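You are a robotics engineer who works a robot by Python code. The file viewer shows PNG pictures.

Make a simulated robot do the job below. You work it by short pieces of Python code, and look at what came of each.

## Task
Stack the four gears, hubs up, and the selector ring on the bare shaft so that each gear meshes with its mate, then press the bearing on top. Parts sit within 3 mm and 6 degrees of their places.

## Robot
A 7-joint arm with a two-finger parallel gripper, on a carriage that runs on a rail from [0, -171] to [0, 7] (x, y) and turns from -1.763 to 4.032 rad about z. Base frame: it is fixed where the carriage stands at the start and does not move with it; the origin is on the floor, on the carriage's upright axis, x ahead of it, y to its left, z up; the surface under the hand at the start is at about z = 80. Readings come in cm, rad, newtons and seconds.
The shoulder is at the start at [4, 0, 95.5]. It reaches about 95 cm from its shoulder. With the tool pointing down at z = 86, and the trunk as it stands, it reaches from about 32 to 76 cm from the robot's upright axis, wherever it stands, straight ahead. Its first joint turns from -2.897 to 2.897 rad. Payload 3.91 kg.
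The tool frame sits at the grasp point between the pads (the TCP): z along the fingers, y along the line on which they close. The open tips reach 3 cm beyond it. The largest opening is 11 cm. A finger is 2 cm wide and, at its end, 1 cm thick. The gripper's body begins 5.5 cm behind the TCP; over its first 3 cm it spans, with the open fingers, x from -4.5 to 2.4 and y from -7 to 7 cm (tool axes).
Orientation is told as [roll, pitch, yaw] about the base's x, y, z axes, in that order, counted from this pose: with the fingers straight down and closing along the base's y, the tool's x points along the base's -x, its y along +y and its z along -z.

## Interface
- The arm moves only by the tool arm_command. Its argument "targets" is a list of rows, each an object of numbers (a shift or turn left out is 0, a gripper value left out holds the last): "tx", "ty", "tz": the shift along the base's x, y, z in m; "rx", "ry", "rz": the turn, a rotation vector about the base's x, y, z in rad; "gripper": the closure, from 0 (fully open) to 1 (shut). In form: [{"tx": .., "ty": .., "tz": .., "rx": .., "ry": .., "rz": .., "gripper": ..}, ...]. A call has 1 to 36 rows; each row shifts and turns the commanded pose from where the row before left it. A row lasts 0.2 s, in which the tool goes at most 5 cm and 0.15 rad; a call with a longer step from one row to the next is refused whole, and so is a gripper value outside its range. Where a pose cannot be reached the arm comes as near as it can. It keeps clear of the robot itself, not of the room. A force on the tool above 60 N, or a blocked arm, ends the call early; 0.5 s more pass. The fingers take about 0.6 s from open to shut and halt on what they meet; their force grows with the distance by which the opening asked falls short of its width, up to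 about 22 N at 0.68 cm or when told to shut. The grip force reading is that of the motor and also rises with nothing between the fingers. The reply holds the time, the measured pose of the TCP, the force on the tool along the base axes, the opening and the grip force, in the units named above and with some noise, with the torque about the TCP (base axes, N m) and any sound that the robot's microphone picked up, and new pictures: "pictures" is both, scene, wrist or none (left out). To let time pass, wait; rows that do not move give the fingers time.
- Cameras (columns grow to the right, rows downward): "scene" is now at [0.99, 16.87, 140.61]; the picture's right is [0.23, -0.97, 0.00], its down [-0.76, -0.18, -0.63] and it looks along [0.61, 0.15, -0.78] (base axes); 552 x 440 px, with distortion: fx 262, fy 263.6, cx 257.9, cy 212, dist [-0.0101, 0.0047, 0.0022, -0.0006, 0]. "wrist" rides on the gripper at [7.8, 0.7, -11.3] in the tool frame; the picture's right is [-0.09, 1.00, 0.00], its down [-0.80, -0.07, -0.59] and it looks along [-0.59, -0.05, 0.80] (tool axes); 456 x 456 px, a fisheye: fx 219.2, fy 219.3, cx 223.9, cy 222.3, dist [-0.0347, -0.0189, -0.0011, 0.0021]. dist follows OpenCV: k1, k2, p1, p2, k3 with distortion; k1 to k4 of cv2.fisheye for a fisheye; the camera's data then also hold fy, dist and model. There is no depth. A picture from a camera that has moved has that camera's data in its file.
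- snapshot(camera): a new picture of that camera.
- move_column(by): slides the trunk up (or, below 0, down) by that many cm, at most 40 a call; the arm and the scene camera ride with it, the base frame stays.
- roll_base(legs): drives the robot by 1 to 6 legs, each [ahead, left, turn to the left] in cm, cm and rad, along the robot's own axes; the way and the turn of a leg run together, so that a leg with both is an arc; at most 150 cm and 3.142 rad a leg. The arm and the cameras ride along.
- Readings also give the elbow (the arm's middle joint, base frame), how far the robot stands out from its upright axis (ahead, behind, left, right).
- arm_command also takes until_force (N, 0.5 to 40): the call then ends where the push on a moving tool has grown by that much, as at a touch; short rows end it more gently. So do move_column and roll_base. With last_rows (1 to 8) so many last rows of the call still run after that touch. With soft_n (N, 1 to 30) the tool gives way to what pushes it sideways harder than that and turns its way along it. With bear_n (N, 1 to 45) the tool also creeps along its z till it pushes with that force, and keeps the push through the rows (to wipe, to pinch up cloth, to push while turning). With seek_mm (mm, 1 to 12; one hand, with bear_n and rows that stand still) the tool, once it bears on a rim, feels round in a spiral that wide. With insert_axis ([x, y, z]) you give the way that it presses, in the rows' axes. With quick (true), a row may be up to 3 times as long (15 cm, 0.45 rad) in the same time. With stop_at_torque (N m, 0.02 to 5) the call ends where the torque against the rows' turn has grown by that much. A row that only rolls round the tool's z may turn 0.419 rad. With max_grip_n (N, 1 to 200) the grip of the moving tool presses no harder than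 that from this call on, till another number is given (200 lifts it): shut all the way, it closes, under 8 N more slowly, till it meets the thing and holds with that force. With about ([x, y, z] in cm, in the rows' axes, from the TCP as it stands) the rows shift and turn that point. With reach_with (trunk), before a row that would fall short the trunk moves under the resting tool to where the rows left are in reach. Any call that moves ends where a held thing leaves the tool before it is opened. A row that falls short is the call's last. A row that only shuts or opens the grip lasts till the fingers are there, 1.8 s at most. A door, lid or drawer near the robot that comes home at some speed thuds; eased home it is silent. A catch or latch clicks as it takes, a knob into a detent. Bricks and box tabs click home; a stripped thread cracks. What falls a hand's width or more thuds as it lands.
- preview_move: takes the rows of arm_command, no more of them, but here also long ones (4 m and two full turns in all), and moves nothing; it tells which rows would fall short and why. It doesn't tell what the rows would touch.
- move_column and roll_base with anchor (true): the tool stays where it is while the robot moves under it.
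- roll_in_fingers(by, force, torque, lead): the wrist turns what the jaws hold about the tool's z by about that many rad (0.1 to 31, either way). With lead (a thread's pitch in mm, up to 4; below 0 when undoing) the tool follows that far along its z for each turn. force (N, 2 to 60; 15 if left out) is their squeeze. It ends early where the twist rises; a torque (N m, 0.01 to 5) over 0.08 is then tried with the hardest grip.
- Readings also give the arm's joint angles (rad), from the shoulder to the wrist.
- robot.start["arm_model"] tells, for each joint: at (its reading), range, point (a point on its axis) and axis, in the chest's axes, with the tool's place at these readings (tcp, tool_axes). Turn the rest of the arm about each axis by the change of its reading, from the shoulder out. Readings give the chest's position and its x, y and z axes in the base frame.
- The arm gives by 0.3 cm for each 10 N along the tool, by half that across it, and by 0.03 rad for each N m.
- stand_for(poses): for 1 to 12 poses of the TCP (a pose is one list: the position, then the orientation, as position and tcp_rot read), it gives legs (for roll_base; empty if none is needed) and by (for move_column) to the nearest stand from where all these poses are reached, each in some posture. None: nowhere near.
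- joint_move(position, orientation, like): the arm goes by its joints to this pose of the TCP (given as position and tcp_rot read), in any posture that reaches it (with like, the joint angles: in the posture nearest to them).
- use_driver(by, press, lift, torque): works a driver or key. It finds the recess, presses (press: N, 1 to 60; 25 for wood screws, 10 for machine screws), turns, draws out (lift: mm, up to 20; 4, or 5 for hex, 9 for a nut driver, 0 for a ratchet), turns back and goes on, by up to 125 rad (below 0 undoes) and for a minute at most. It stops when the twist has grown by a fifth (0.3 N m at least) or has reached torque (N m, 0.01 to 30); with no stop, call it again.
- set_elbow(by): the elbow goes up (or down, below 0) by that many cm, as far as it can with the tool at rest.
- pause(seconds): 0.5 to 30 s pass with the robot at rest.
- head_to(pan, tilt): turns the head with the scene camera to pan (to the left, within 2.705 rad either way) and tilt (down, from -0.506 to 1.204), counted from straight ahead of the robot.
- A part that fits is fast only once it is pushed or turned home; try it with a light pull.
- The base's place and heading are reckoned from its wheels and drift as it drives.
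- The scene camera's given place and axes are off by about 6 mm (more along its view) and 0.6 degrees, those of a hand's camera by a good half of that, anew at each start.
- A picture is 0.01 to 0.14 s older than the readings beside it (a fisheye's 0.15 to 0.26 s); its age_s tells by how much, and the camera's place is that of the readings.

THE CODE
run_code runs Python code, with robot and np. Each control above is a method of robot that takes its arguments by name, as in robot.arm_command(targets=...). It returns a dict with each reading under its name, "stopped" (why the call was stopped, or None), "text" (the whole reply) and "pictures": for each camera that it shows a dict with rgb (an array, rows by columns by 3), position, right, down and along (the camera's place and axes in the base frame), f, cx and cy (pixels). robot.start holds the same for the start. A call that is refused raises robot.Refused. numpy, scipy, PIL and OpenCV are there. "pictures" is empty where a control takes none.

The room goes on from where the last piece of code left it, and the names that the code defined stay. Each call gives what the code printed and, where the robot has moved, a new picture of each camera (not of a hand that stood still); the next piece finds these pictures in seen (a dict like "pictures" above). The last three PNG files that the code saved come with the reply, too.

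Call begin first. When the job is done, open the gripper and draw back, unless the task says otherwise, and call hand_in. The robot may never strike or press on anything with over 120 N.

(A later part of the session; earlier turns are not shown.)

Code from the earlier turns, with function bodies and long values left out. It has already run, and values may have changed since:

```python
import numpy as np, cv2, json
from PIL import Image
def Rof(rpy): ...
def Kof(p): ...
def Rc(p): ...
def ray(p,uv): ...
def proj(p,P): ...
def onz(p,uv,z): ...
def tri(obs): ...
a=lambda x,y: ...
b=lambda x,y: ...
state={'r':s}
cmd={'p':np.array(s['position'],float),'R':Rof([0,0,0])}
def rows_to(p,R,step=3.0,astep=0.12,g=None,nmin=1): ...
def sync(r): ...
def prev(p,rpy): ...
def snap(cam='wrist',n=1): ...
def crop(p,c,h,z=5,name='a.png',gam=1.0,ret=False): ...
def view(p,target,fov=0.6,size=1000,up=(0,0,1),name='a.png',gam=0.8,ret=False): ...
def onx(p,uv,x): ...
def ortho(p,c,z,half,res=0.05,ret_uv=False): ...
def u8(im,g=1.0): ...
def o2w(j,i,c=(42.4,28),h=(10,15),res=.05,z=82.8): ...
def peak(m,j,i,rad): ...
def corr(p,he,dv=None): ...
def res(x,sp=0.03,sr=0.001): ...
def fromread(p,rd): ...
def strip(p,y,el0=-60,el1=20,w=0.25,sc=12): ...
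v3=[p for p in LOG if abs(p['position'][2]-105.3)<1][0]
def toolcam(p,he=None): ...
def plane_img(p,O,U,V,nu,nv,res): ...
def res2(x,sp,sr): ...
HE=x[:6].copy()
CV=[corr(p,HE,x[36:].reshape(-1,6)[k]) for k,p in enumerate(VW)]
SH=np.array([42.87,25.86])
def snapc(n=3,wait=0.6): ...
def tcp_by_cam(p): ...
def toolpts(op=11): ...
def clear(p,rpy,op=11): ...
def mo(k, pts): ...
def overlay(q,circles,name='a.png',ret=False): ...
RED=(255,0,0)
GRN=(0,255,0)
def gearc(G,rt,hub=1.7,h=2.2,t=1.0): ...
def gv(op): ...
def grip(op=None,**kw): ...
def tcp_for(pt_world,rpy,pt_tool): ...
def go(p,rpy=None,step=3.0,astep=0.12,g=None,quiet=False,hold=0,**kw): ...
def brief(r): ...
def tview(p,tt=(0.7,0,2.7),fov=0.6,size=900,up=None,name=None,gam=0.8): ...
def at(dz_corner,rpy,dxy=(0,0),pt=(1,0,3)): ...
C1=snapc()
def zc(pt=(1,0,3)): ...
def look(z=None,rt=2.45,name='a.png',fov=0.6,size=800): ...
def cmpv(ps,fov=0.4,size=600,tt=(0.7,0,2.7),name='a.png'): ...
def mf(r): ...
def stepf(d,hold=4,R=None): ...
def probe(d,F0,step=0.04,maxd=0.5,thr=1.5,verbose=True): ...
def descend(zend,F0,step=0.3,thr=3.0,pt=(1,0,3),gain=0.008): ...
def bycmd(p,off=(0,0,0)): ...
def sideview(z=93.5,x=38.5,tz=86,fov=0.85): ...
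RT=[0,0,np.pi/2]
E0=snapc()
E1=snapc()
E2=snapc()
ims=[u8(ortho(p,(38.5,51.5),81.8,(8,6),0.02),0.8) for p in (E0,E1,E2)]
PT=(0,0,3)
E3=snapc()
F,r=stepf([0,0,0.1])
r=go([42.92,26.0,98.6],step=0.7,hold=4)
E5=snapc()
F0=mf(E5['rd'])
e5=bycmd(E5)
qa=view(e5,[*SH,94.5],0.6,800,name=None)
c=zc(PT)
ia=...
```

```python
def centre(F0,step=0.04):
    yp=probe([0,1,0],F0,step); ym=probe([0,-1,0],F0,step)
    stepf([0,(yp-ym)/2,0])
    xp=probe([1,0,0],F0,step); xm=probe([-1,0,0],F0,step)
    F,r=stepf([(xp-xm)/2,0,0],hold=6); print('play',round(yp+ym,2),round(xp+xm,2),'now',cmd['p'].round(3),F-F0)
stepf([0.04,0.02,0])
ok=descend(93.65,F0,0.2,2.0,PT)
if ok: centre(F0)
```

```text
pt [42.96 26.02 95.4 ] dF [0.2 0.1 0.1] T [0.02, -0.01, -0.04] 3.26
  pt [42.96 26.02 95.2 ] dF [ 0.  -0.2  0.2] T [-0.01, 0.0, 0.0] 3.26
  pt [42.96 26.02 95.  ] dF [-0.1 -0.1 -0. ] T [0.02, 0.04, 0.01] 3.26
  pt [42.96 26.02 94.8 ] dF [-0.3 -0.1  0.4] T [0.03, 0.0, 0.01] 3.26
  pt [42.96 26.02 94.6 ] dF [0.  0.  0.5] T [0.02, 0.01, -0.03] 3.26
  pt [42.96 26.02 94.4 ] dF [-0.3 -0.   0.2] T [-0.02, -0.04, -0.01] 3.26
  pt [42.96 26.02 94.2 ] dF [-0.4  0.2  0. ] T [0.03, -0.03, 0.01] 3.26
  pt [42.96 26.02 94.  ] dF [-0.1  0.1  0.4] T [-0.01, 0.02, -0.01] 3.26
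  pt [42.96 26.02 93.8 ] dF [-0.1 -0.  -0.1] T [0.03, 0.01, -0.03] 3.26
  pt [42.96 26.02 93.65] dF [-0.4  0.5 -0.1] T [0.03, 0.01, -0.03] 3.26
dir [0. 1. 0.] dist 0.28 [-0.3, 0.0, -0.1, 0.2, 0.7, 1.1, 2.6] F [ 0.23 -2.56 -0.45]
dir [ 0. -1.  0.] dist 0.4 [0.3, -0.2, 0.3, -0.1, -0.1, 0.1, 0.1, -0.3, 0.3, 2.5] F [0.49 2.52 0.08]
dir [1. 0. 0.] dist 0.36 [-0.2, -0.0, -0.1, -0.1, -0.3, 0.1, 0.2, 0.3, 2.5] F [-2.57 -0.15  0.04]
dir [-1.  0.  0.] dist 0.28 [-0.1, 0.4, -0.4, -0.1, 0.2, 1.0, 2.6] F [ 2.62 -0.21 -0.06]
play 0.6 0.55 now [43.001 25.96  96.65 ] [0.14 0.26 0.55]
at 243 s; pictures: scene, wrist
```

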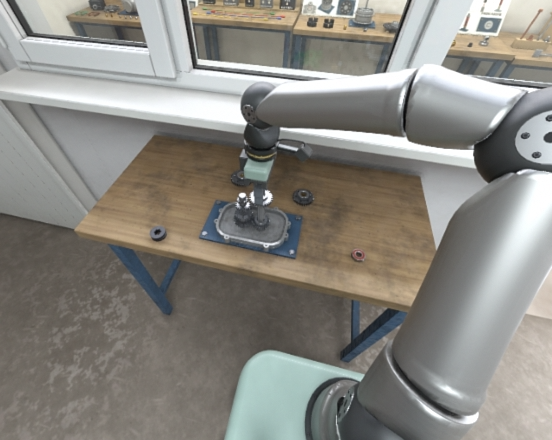

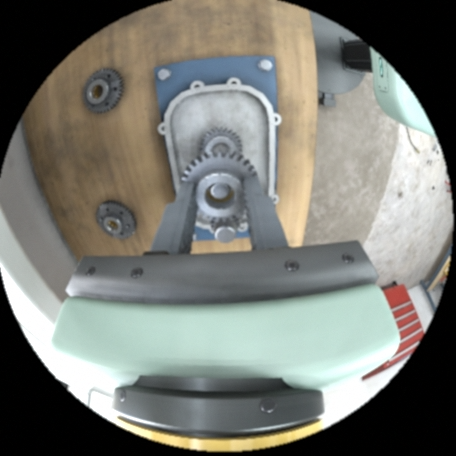

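```python
F0=np.array([-0.05,0.05,-2.05])
ok=descend(92.8,F0,0.1,3.0,PT)
if ok: ok=descend(87.3,F0,0.4,3.5,PT)
if ok: ok=descend(85.7,F0,0.08,2.5,PT)
E6=snapc(); q_=view(bycmd(E6),[*SH,86],0.7,900)
```

```text
pt [43.   25.96 93.55] dF [0.3 0.1 0. ] T [0.0, -0.01, 0.0] 3.26
  pt [43.   25.96 93.45] dF [0.2 0.1 0.3] T [0.01, 0.02, 0.03] 3.26
  pt [43.   25.96 93.35] dF [-0.2 -0.4  0.6] T [-0.04, 0.01, 0.02] 3.26
  pt [43.   25.96 93.25] dF [-0.1 -0.   0.3] T [0.04, 0.01, 0.0] 3.26
  pt [43.   25.96 93.15] dF [-0.3 -0.1  0.4] T [-0.03, -0.01, -0.02] 3.26
  pt [43.   25.96 93.05] dF [ 0.  -0.3  0.1] T [0.04, 0.0, 0.0] 3.26
  pt [43.   25.96 92.95] dF [0.1 0.2 0. ] T [-0.02, 0.01, -0.01] 3.26
  pt [43.   25.96 92.85] dF [-0.2 -0.4  0.1] T [-0.03, 0.0, 0.0] 3.26
  pt [43.   25.96 92.8 ] dF [-2.9  0.4  0.7] T [0.02, 0.13, -0.01] 3.26
  pt [43.   25.96 92.4 ] dF [-0.4 -0.3  0. ] T [-0.01, -0.02, -0.01] 3.26
  pt [43.   25.96 92.  ] dF [ 0.3  0.1 -0. ] T [-0.03, 0.02, -0.02] 3.26
  pt [43.   25.96 91.6 ] dF [-0.1 -0.1  0.1] T [0.0, -0.02, 0.03] 3.26
  pt [43.   25.96 91.2 ] dF [-0.   0.1 -0.3] T [0.01, 0.02, -0.01] 3.26
  pt [43.   25.96 90.8 ] dF [-0.4 -0.2 -0.1] T [0.0, 0.01, -0.03] 3.26
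  pt [43.   25.96 90.4 ] dF [ 0.8 -0.2 -0.1] T [-0.01, 0.01, 0.01] 3.26
  pt [43.01 25.96 90.  ] dF [1.9 0.6 0.2] T [0.04, -0.12, -0.01] 3.26
  pt [43.02 25.96 89.6 ] dF [0.5 0.4 0. ] T [-0.02, 0.0, -0.01] 3.26
  pt [43.02 25.96 89.2 ] dF [ 0.1  0.2 -0.1] T [-0.02, -0.02, -0.02] 3.26
  pt [43.02 25.96 88.8 ] dF [ 0.3 -0.4  0.1] T [0.0, 0.04, 0.02] 3.26
  pt [43.02 25.96 88.4 ] dF [-0.4 -1.   0.2] T [0.03, 0.01, 0.0] 3.26
  pt [43.02 25.96 88.  ] dF [-0.5 -0.5  0. ] T [-0.02, -0.02, -0.01] 3.26
  pt [43.02 25.96 87.6 ] dF [-2.6 -1.3  0.9] T [-0.02, 0.1, -0.03] 3.26
  pt [43.   25.95 87.3 ] dF [-0.1 -0.2 -0.1] T [-0.02, 0.04, -0.02] 3.26
  pt [43.   25.95 87.22] dF [-0.4 -0.3  0. ] T [0.0, -0.01, 0.04] 3.26
  pt [43.   25.95 87.14] dF [-0.4  1.   0.6] T [0.03, 0.03, 0.0] 3.26
  pt [43.   25.95 87.06] dF [-0.2  0.3  0.2] T [0.04, 0.04, 0.01] 3.26
  pt [43.   25.95 86.98] dF [0.  0.2 0.2] T [-0.03, -0.06, -0.03] 3.26
  pt [43.   25.95 86.9 ] dF [-0.6  0.9  0.5] T [-0.02, 0.01, 0.02] 3.26
  pt [43.   25.96 86.82] dF [-0.3 -0.1  0.4] T [0.0, 0.01, -0.01] 3.26
  pt [43.   25.96 86.74] dF [-0.1  0.4  0. ] T [0.03, 0.0, -0.03] 3.26
  pt [43.   25.96 86.66] dF [-0.4 -0.   0.3] T [0.02, -0.02, -0.03] 3.26
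  pt [43.   25.96 86.58] dF [-0.1 -0.1  0.6] T [-0.03, 0.02, -0.02] 3.26
  pt [43.   25.96 86.5 ] dF [ 0.1 -0.2  0.3] T [0.03, -0.03, 0.0] 3.26
  pt [43.   25.96 86.42] dF [-2.4 -0.9  1. ] T [-0.04, 0.08, 0.01] 3.26
at 274 s; pictures: scene, wrist, a.png
```

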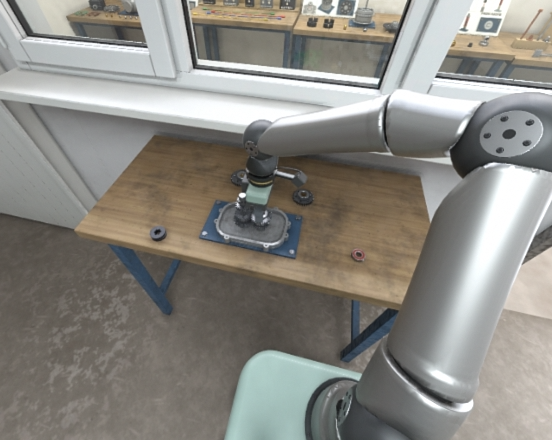

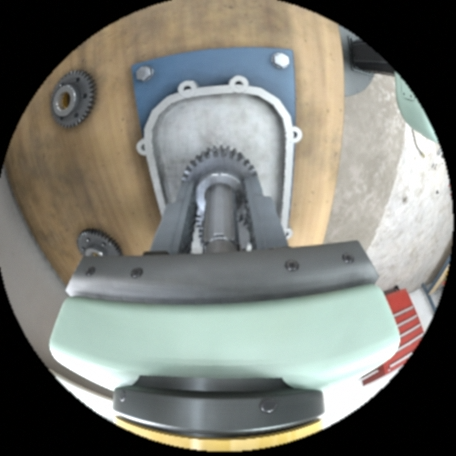

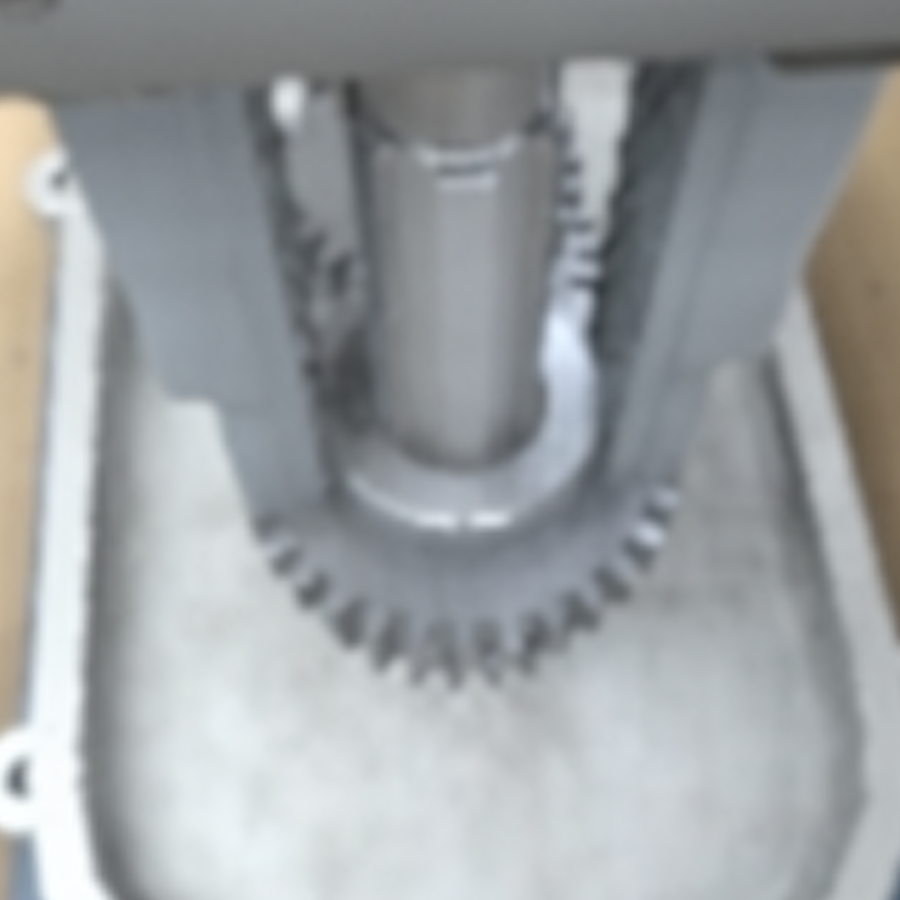

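```python
def descend(zend,F0,step=0.3,thr=3.0,pt=(1,0,3),gain=0.008,lat=6.0):
    dxy=np.zeros(2)
    while zc(pt)[2]>zend+1e-6:
        F,r=stepf([dxy[0],dxy[1],-min(step,zc(pt)[2]-zend)],hold=3); dF=F-F0
        print('  pt',zc(pt).round(2),'dF',dF.round(1),'T',r['ft_torque'],r['opening'])
        dxy=np.where(np.abs(dF[:2])>0.6,dF[:2]*gain,0)
        if dF[2]>thr or np.linalg.norm(dF[:2])>lat or r['stopped']: return False
    return True
stepf([-0.02,-0.005,0])
ok=descend(85.65,F0,0.07,4.0,PT)
```

```text
pt [42.98 25.96 86.35] dF [-0.6 -0.4  0.3] T [0.01, 0.05, -0.01] 3.26
  pt [42.98 25.96 86.28] dF [-0.5  0.1 -0. ] T [0.01, 0.05, -0.01] 3.26
  pt [42.98 25.96 86.21] dF [-0.1 -0.3 -0.3] T [-0.03, 0.0, 0.01] 3.26
  pt [42.98 25.96 86.14] dF [-2.3 -0.7  1.1] T [0.0, 0.07, 0.02] 3.26
  pt [42.96 25.95 86.07] dF [-0.3  0.2  0.2] T [0.0, -0.01, -0.02] 3.26
  pt [42.96 25.95 86.  ] dF [-2.8 -1.2  1.8] T [-0.03, 0.05, -0.02] 3.26
  pt [42.94 25.94 85.93] dF [-0.4 -0.2  1.4] T [0.04, 0.05, -0.03] 3.26
  pt [42.94 25.94 85.86] dF [-0.1 -0.4  4.5] T [0.02, -0.04, -0.04] 3.26
at 283 s; pictures: scene, wrist
```

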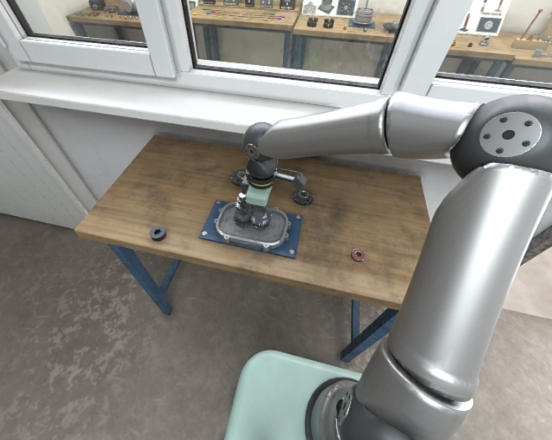

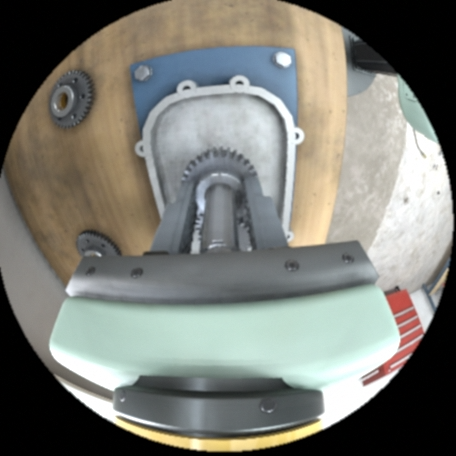

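```python
grip(4.4)
r=go(cmd['p']+[0,0,1.5],step=0.4,until_force=6)
r=go([42.95,25.95,101],step=2,until_force=8)
r=go([40,27,101],[0,-0.3,0.7],g=0); print(r['elbow'],r['joint angles'])
D2,q_=sideview(91.5,38,88,0.8); print(state['r']['elbow'],state['r']['joint angles'])
```

```text
t 283.9 pos [42.97, 25.93, 89.06] rot [0.0, 0.001, 1.569] F [-0.12, 0.13, 0.01]m T [0.0, 0.04, -0.04] open 4.36 gf 0.0 | cmd [42.94 25.94 88.86]
t 285.2 pos [43.02, 26.07, 90.43] rot [0.0, 0.001, 1.569] F [0.2, -0.5, 0.5] T [-0.02, -0.01, -0.01] open 4.36 gf 0.1 | cmd [42.94 25.94 90.36]
t 289.8 pos [43.08, 26.05, 100.98] rot [-0.002, 0.001, 1.569] F [0.2, -0.7, -0.1] T [0.01, 0.01, 0.0] open 4.36 gf 0.0 | cmd [ 42.95  25.95 101.  ]
t 291.8 pos [40.22, 27.11, 100.86] rot [0.004, -0.299, 0.696] F [0.8, -0.3, 0.0] T [-0.01, 0.0, -0.02] open 11.01 gf 0.0 | cmd [ 40.  27. 101.]
[11.87, -1.61, 132.82] [0.66, 0.183, 1.412, 1.997, -0.251, 0.827, 0.169]
[18.8, 1.94, 130.45] [0.101, 0.349, 1.189, 2.351, -1.562, 0.955, 2.211]
at 300 s; pictures: scene, wrist, a.png
```

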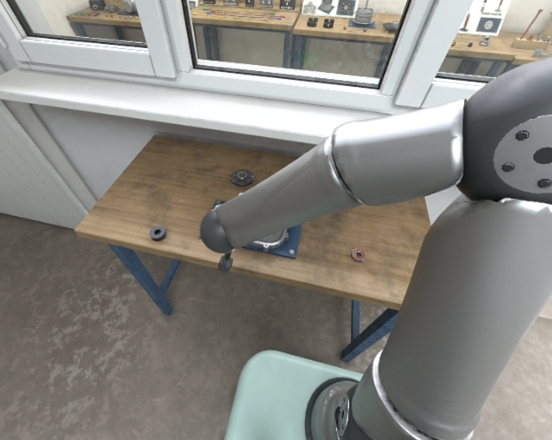

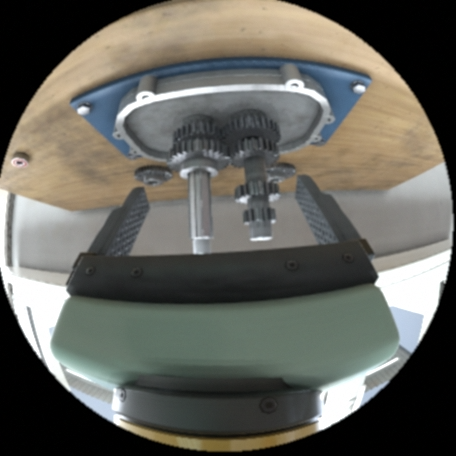

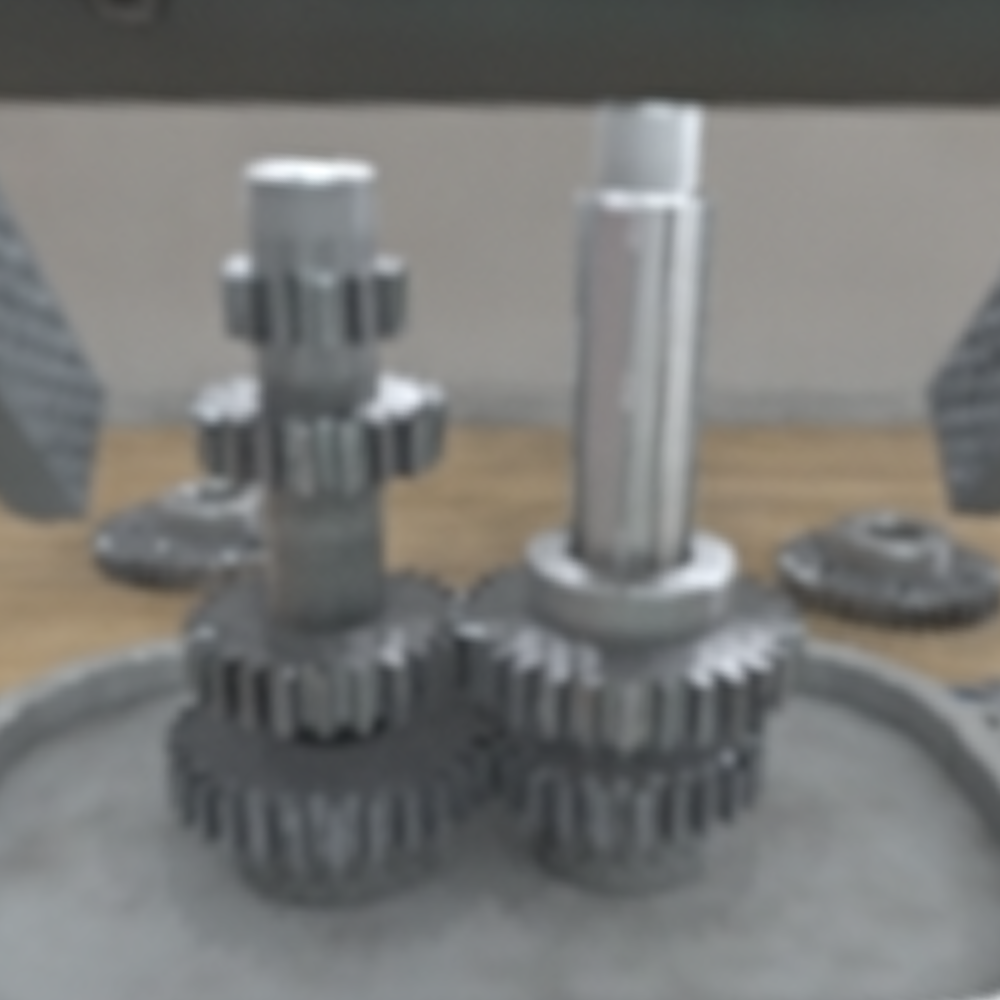

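```python
r=go([38,27.8,101],[0,-0.8,0],step=2,quiet=True)
pc=toolcam(D2)['position']
Tt=tcp_for([43.0,25.95,103],RT,pc); print(Tt); clear(Tt,RT)
r=go([Tt[0],Tt[1],101],RT); print(r['elbow'],r['joint angles'])
Tt=tcp_for([43.0,25.95,102.5],RT,pc); print(Tt); clear(Tt,RT)
r=go(Tt,RT,step=1.5,until_force=6)
S1=snapc(4); s1=bycmd(S1)
Image.fromarray(np.hstack([u8(ortho(s1,(43,25.95),92.4,2,0.005),1.3),u8(ortho(s1,(43,28),86,6,0.015),0.8)])).save('a.png')
```

```text
[43.8155964  33.259007   92.32886118]
{'body': {'lay': 4.9}, 'wrist': {}, 'cam': {}, 'fing': {'lay': 2.8}}
t 304.8 pos [43.88, 33.33, 101.04] rot [0.005, 0.002, 1.572] F [-0.7, 0.6, -0.2] T [-0.02, 0.02, 0.0] open 11.01 gf 0.2 | cmd [ 43.82  33.26 101.  ]
[26.89, 1.51, 125.89] [0.075, 0.6, 1.15, 1.55, -0.553, 1.361, -0.443]
[43.8155964  33.259007   91.82886118]
{'body': {'lay': 4.4}, 'wrist': {}, 'cam': {}, 'fing': {'lay': 2.8}}
t 308.8 pos [43.94, 33.23, 91.8] rot [0.003, 0.001, 1.572] F [0.6, -0.5, -0.5] T [0.0, -0.03, 0.01] open 11.01 gf 0.0 | cmd [43.82 33.26 91.83]
at 309 s; pictures: scene, wrist, a.png
```

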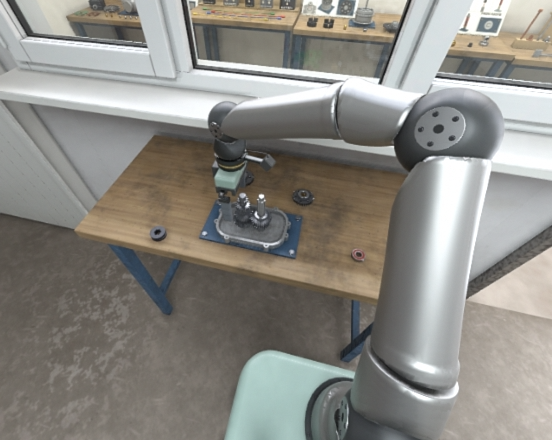

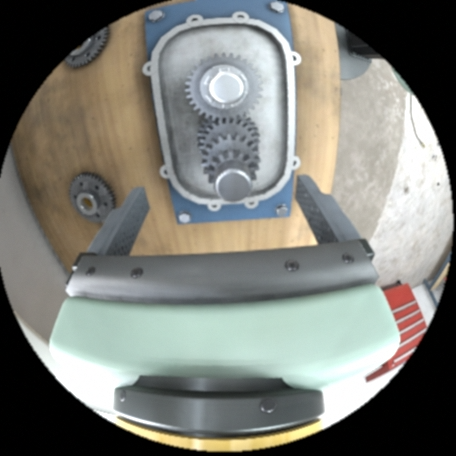

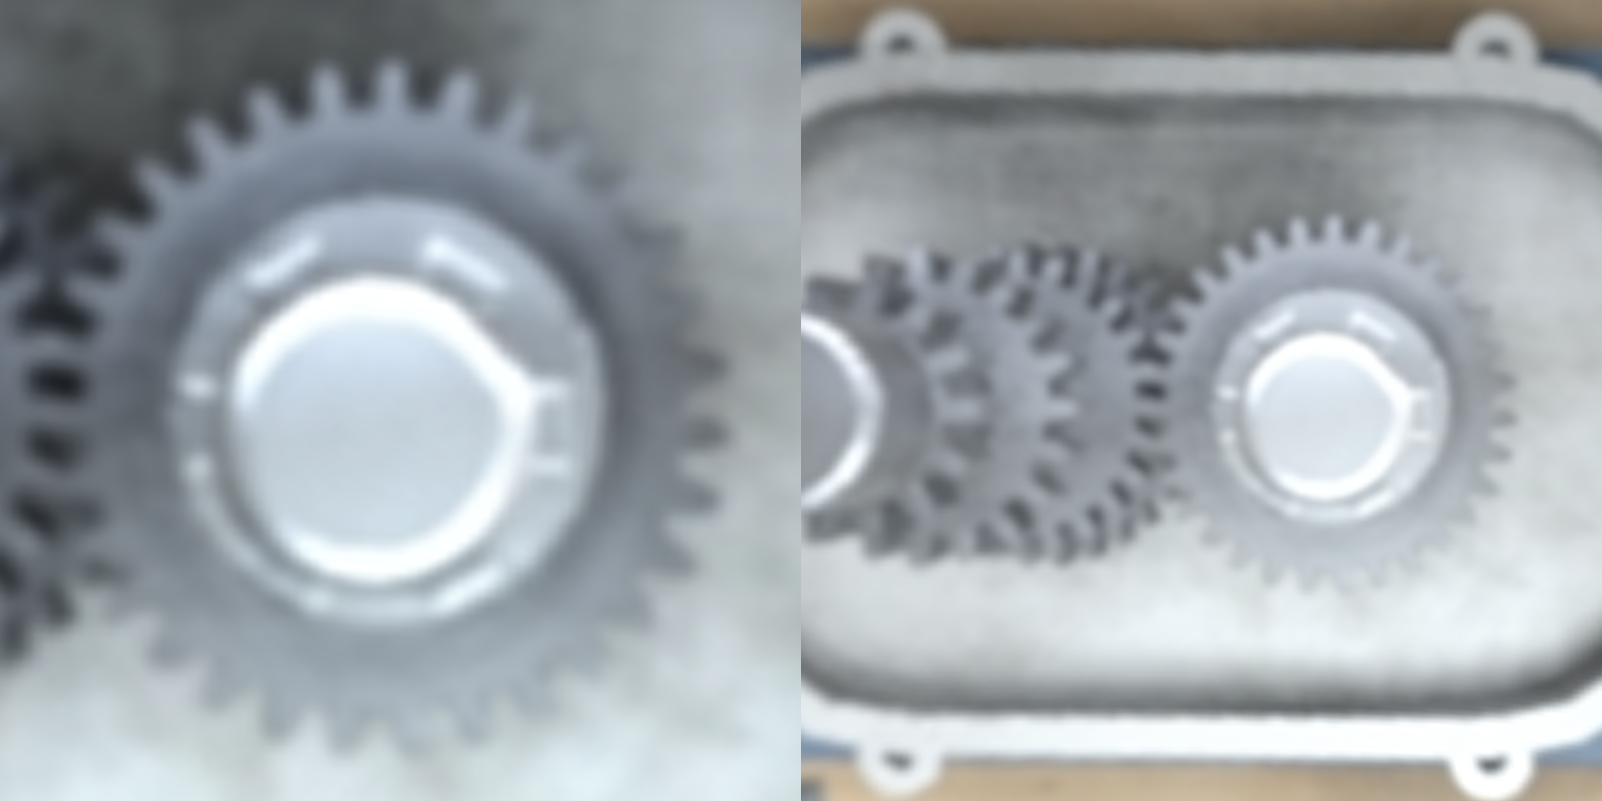

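```python
r=go([Tt[0],Tt[1],101],RT,step=2,quiet=True)
r=go([37,50,101],RT,quiet=True)
RR=[0,0,np.radians(109)]
Tt=tcp_for([34.3,53.24,97],RR,pc); print(Tt); clear(Tt,RR); prev(Tt,RR)
r=go([Tt[0],Tt[1],92],RR); print(r['elbow'],r['joint angles'])
r=go(Tt,RR,step=1.5,hold=2)
S2=snapc(4)
r=go([34.3,53.24,86.5],RR,step=1.5,hold=2,g=gv(7)); print(r['elbow'],r['joint angles'])
S3=snapc(4)
Image.fromarray(np.hstack([u8(ortho(bycmd(p),(34.3,53.24),81.7,2.5,0.00625),0.8) for p in (S2,S3)])).save('a.png')
```

```text
[32.69158163 60.41633411 86.32886118]
{'body': {}, 'wrist': {}, 'cam': {}, 'fing': {'table': 3.3}}
every row is in reach
t 314.2 pos [32.86, 60.31, 91.86] rot [0.002, 0.0, 1.9] F [-0.6, -0.8, -0.1] T [0.03, 0.02, -0.06] open 11.01 gf 0.1 | cmd [32.69 60.42 92.  ]
[27.25, 24.56, 113.35] [-0.726, 1.026, 0.974, 0.972, -0.791, 1.466, -0.417]
t 315.4 pos [32.71, 60.36, 86.25] rot [0.002, -0.002, 1.898] F [-0.24, -0.04, -0.23]m T [0.0, 0.0, 0.01] open 11.01 gf 0.2 | cmd [32.69 60.42 86.33]
t 317.6 pos [34.42, 53.28, 86.48] rot [0.0, -0.001, 1.906] F [-0.15, -0.56, -0.05]m T [-0.03, 0.0, 0.01] open 7.01 gf 0.2 | cmd [34.3  53.24 86.5 ]
[30.83, 18.14, 115.93] [-0.497, 0.958, 1.002, 1.361, -0.812, 1.251, -0.36]
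at 318 s; pictures: scene, wrist, a.png
```

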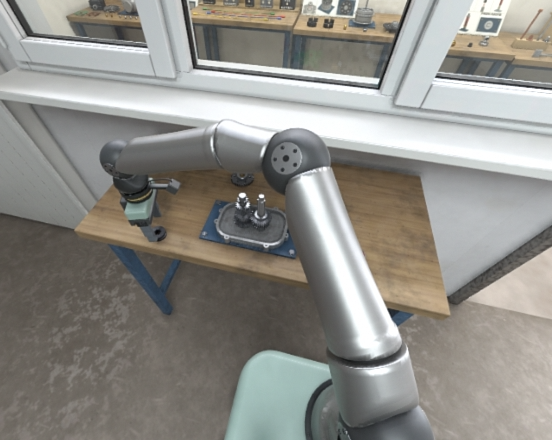

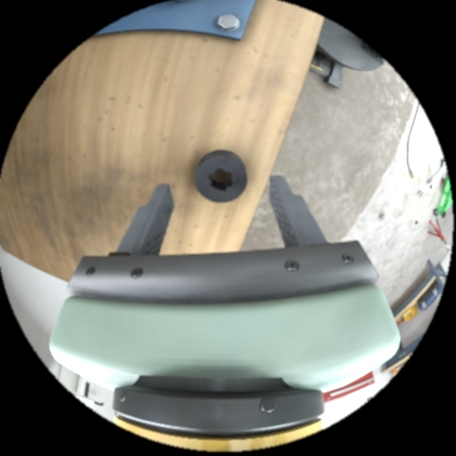

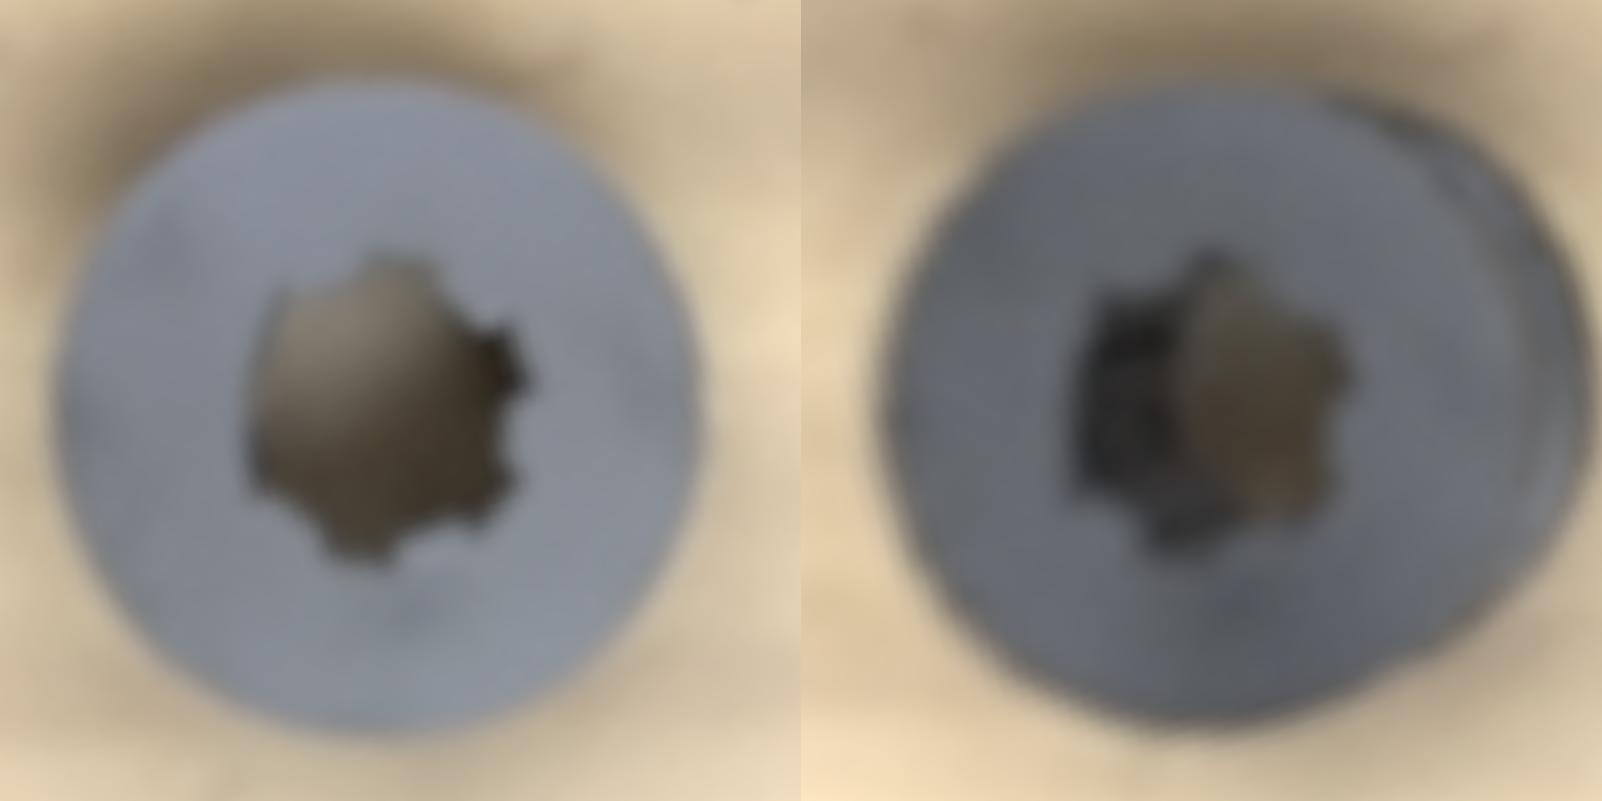

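```python
ims=[u8(ortho(CV[k],SH,92.35,1.6,0.008),1.3) for k in range(7)]+[u8(ortho(bycmd(S1),(42.88,26.08),92.4,1.6,0.008),2.5)]
Image.fromarray(np.vstack([np.hstack(ims[:4]),np.hstack(ims[4:])])).save('a.png')
ims=[view(p,[*SH,90.5],0.28,450,name=None,gam=1.2)['rgb'] for p in (CV[9],D2,C1,corr(v3,HE))]
Image.fromarray(np.hstack(ims)).save('b.png')
```

```text
at 318 s; pictures: a.png, b.png
```

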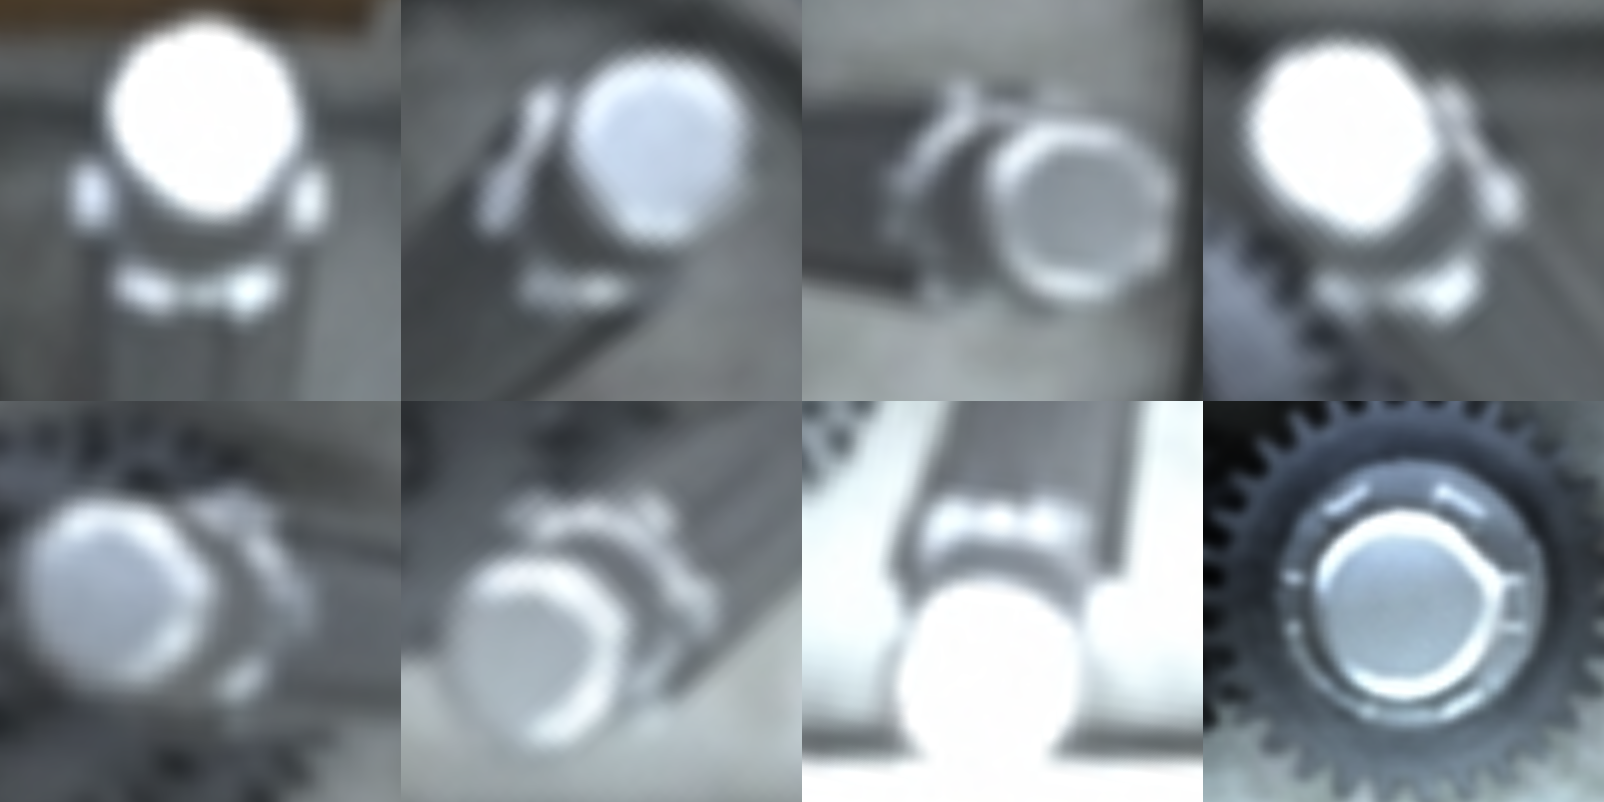

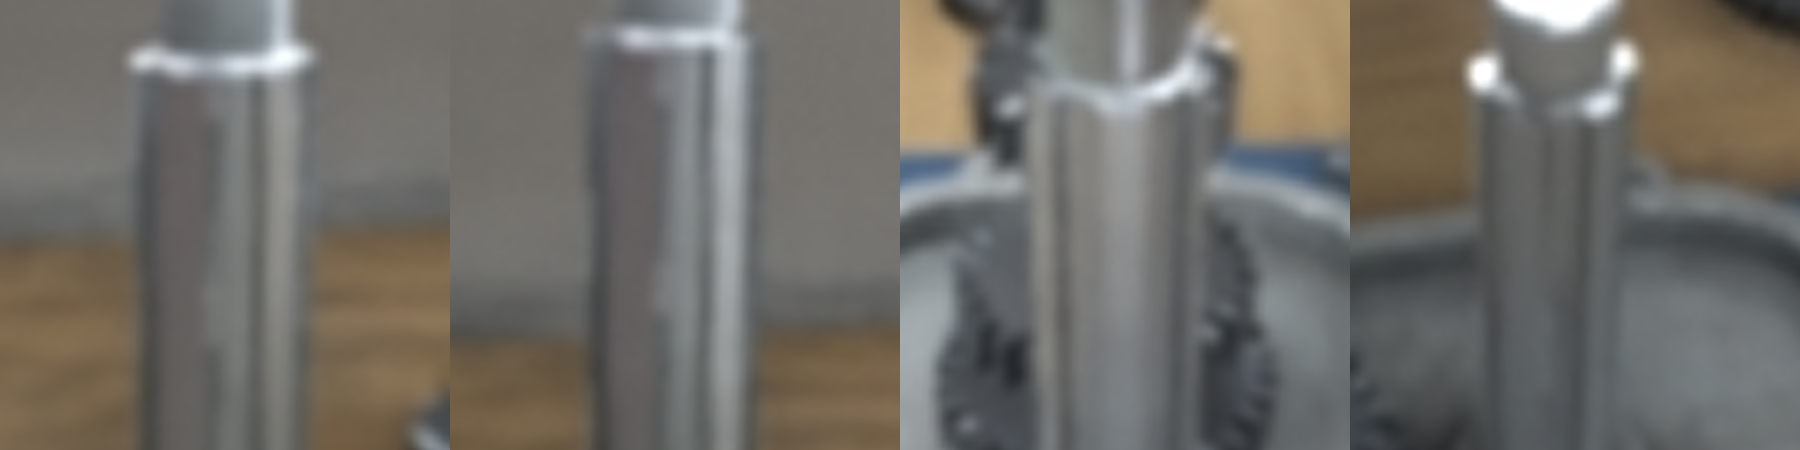

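```python
r=go([34.3,53.24,92],RR,step=2,quiet=True)
rp=[0,-0.6,np.radians(90)]
Tt=tcp_for([34.3,50.8,90.3],rp,pc); print(Tt); clear(Tt,rp,7); prev(Tt,rp)
r=go([Tt[0],Tt[1],92],rp); print(r['elbow'],r['joint angles'])
r=go(Tt,rp,step=1.5,until_force=5)
S4=snapc(5)
Image.fromarray(np.hstack([u8(ortho(bycmd(S4),(34.3,53.24),81.7,2.5,0.00625),0.6),u8(ortho(bycmd(S2),(34.3,53.24),81.7,2.5,0.00625),0.6)])).save('a.png')
```

```text
[35.1155964  62.85776201 85.61970487]
{'body': {}, 'wrist': {}, 'cam': {}, 'fing': {'table': 2.6}}
every row is in reach
t 320.8 pos [35.3, 62.73, 91.88] rot [0.001, -0.603, 1.568] F [0.0, 0.5, -0.7] T [-0.01, 0.01, 0.0] open 7.01 gf 0.0 | cmd [35.12 62.86 92.  ]
[31.13, 16.17, 116.8] [-0.429, 0.925, 1.049, 1.403, -0.775, 0.672, -0.054]
t 323.8 pos [35.19, 62.87, 85.45] rot [0.0, -0.604, 1.572] F [-0.1, -0.1, 0.1] T [-0.04, 0.0, -0.02] open 7.01 gf 0.0 | cmd [35.12 62.86 85.62]
at 324 s; pictures: scene, wrist, a.png
```

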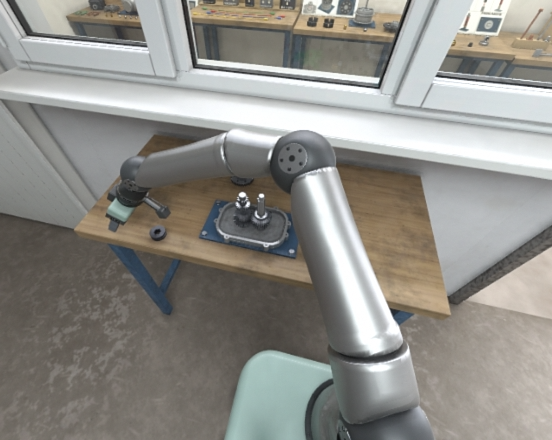

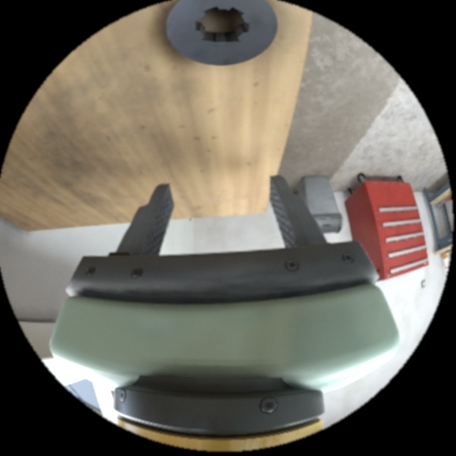

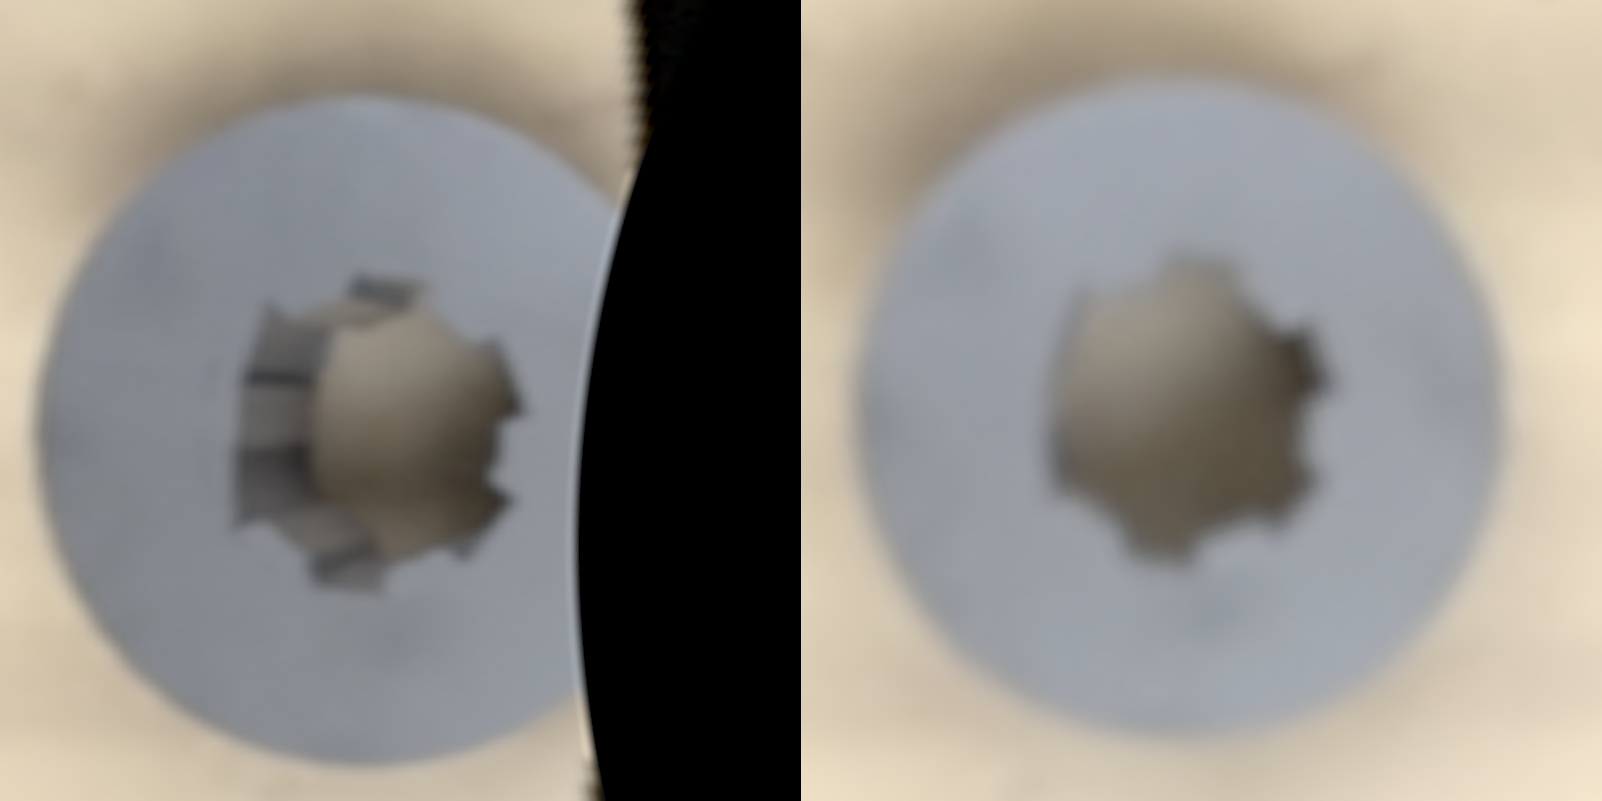

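```python
r=go([Tt[0],Tt[1],91],rp,step=2,quiet=True)
RR=[0,0,np.radians(112.3)]
r=go([34.25,53.25,89],RR,g=gv(5.2))
r=go([34.25,53.25,85.3],RR,step=1,hold=3)
S5=snapc(); F0=mf(S5['rd'])
Image.fromarray(u8(ortho(bycmd(S5),(34.25,53.25),81.75,4,0.01),0.7)).save('a.png')
ok=descend(80.35,F0,0.4,2.0,PT)
S6=snapc()
Image.fromarray(np.hstack([u8(ortho(bycmd(p),(34.25,53.25),81.75,4,0.01),0.7) for p in (S5,S6)])).save('a.png')
```

```text
t 327.0 pos [34.51, 53.18, 88.8] rot [0.0, 0.003, 1.964] F [0.4, -0.5, -0.1] T [-0.03, -0.03, 0.01] open 5.2 gf 0.0 | cmd [34.25 53.25 89.  ]
t 328.5 pos [34.37, 53.33, 85.16] rot [-0.002, 0.003, 1.959] F [-0.29, -0.2, 0.27]m T [-0.03, -0.02, -0.01] open 5.2 gf 0.0 | cmd [34.25 53.25 85.3 ]
  pt [34.25 53.25 81.9 ] dF [ 0.4  0.3 -0. ] T [0.02, -0.03, 0.0] 5.2
  pt [34.25 53.25 81.5 ] dF [ 0.3 -0.2 -0.2] T [0.0, 0.0, -0.02] 5.2
  pt [34.25 53.25 81.1 ] dF [-0.3  0.2 -0.3] T [0.0, 0.0, 0.02] 5.2
  pt [34.25 53.25 80.7 ] dF [ 0.5 -0.  -0.3] T [0.01, 0.01, -0.06] 5.2
  pt [34.25 53.25 80.35] dF [ 0.1 -0.1 -0.2] T [0.01, 0.03, 0.01] 5.2
at 334 s; pictures: scene, wrist, a.png
```

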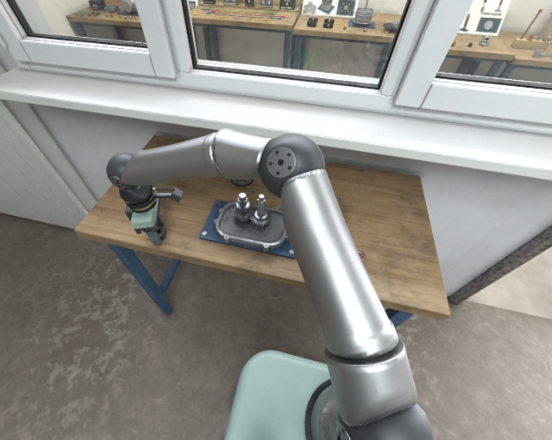

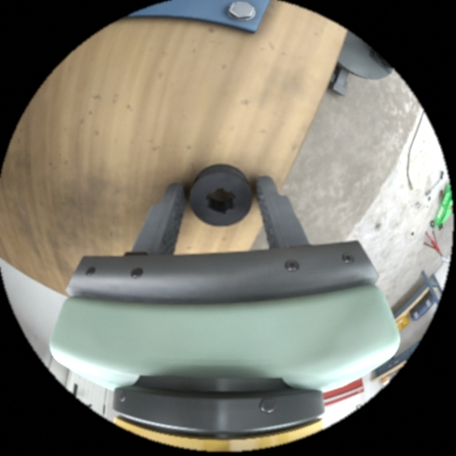

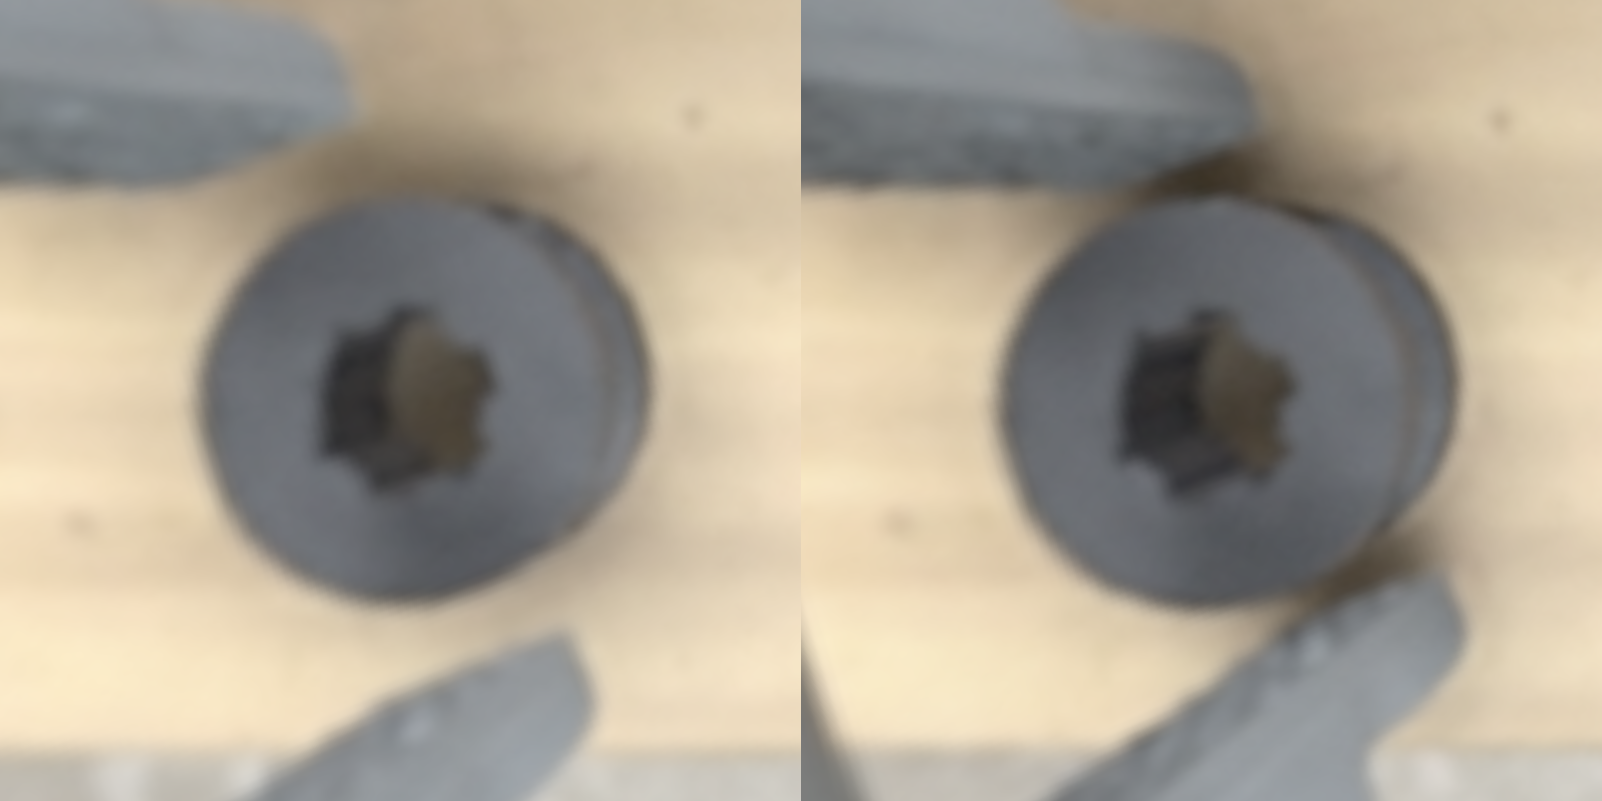

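```python
r=grip()
r=go(cmd['p']+[0,0,2],step=0.7,hold=4)
r=go([34.25,53.25,99.5],step=2.5)
r=go([42.98,25.98,99.5],RT,step=2.5); print(r['elbow'],r['joint angles'])
r=go([42.98,25.98,98.0],step=0.5,hold=4)
S7=snapc(5); F0=mf(S7['rd']); print(F0)
s7=bycmd(S7); c=zc(PT)
qa=view(s7,[*SH,94.5],0.6,800,name=None,gam=0.7)
ia=overlay(qa,[([c[0],c[1],c[2]+1.4],2.05,RED),([c[0],c[1],92.35],0.95,GRN),([c[0],c[1],86.85],1.7,GRN)],ret=True)
Image.fromarray(np.hstack([ia,u8(ortho(s7,c,c[2]+1.4,2.5,0.00625),0.6)[:800]])).save('a.png')
```

```text
t 335.2 pos [34.38, 53.16, 83.25] rot [-0.002, 0.003, 1.959] F [-0.03, 0.17, 0.01]m T [-0.04, 0.03, 0.0] open 4.12 gf 21.6 | cmd [34.25 53.25 83.35]
t 336.7 pos [34.48, 53.34, 85.2] rot [-0.002, 0.003, 1.959] F [-0.02, -0.13, -1.09]m T [0.02, -0.02, -0.01] open 4.12 gf 21.5 | cmd [34.25 53.25 85.35]
t 338.4 pos [34.42, 53.14, 99.48] rot [-0.002, 0.003, 1.957] F [-0.2, -0.3, -1.1] T [0.0, -0.01, -0.03] open 4.12 gf 22.1 | cmd [34.25 53.25 99.5 ]
t 341.2 pos [43.23, 26.08, 99.2] rot [0.001, 0.006, 1.573] F [0.1, 0.3, -1.0] T [-0.03, -0.01, 0.0] open 4.12 gf 21.8 | cmd [42.98 25.98 99.5 ]
[23.73, -3.16, 128.33] [0.34, 0.508, 1.243, 1.758, -0.51, 1.253, -0.538]
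t 342.6 pos [43.07, 25.77, 97.91] rot [0.001, 0.006, 1.573] F [-0.27, 0.18, -1.13]m T [0.0, 0.0, -0.02] open 4.12 gf 22.0 | cmd [42.98 25.98 98.  ]
[ 0.19 -0.26 -1.11]
at 343 s; pictures: scene, wrist, a.png
```

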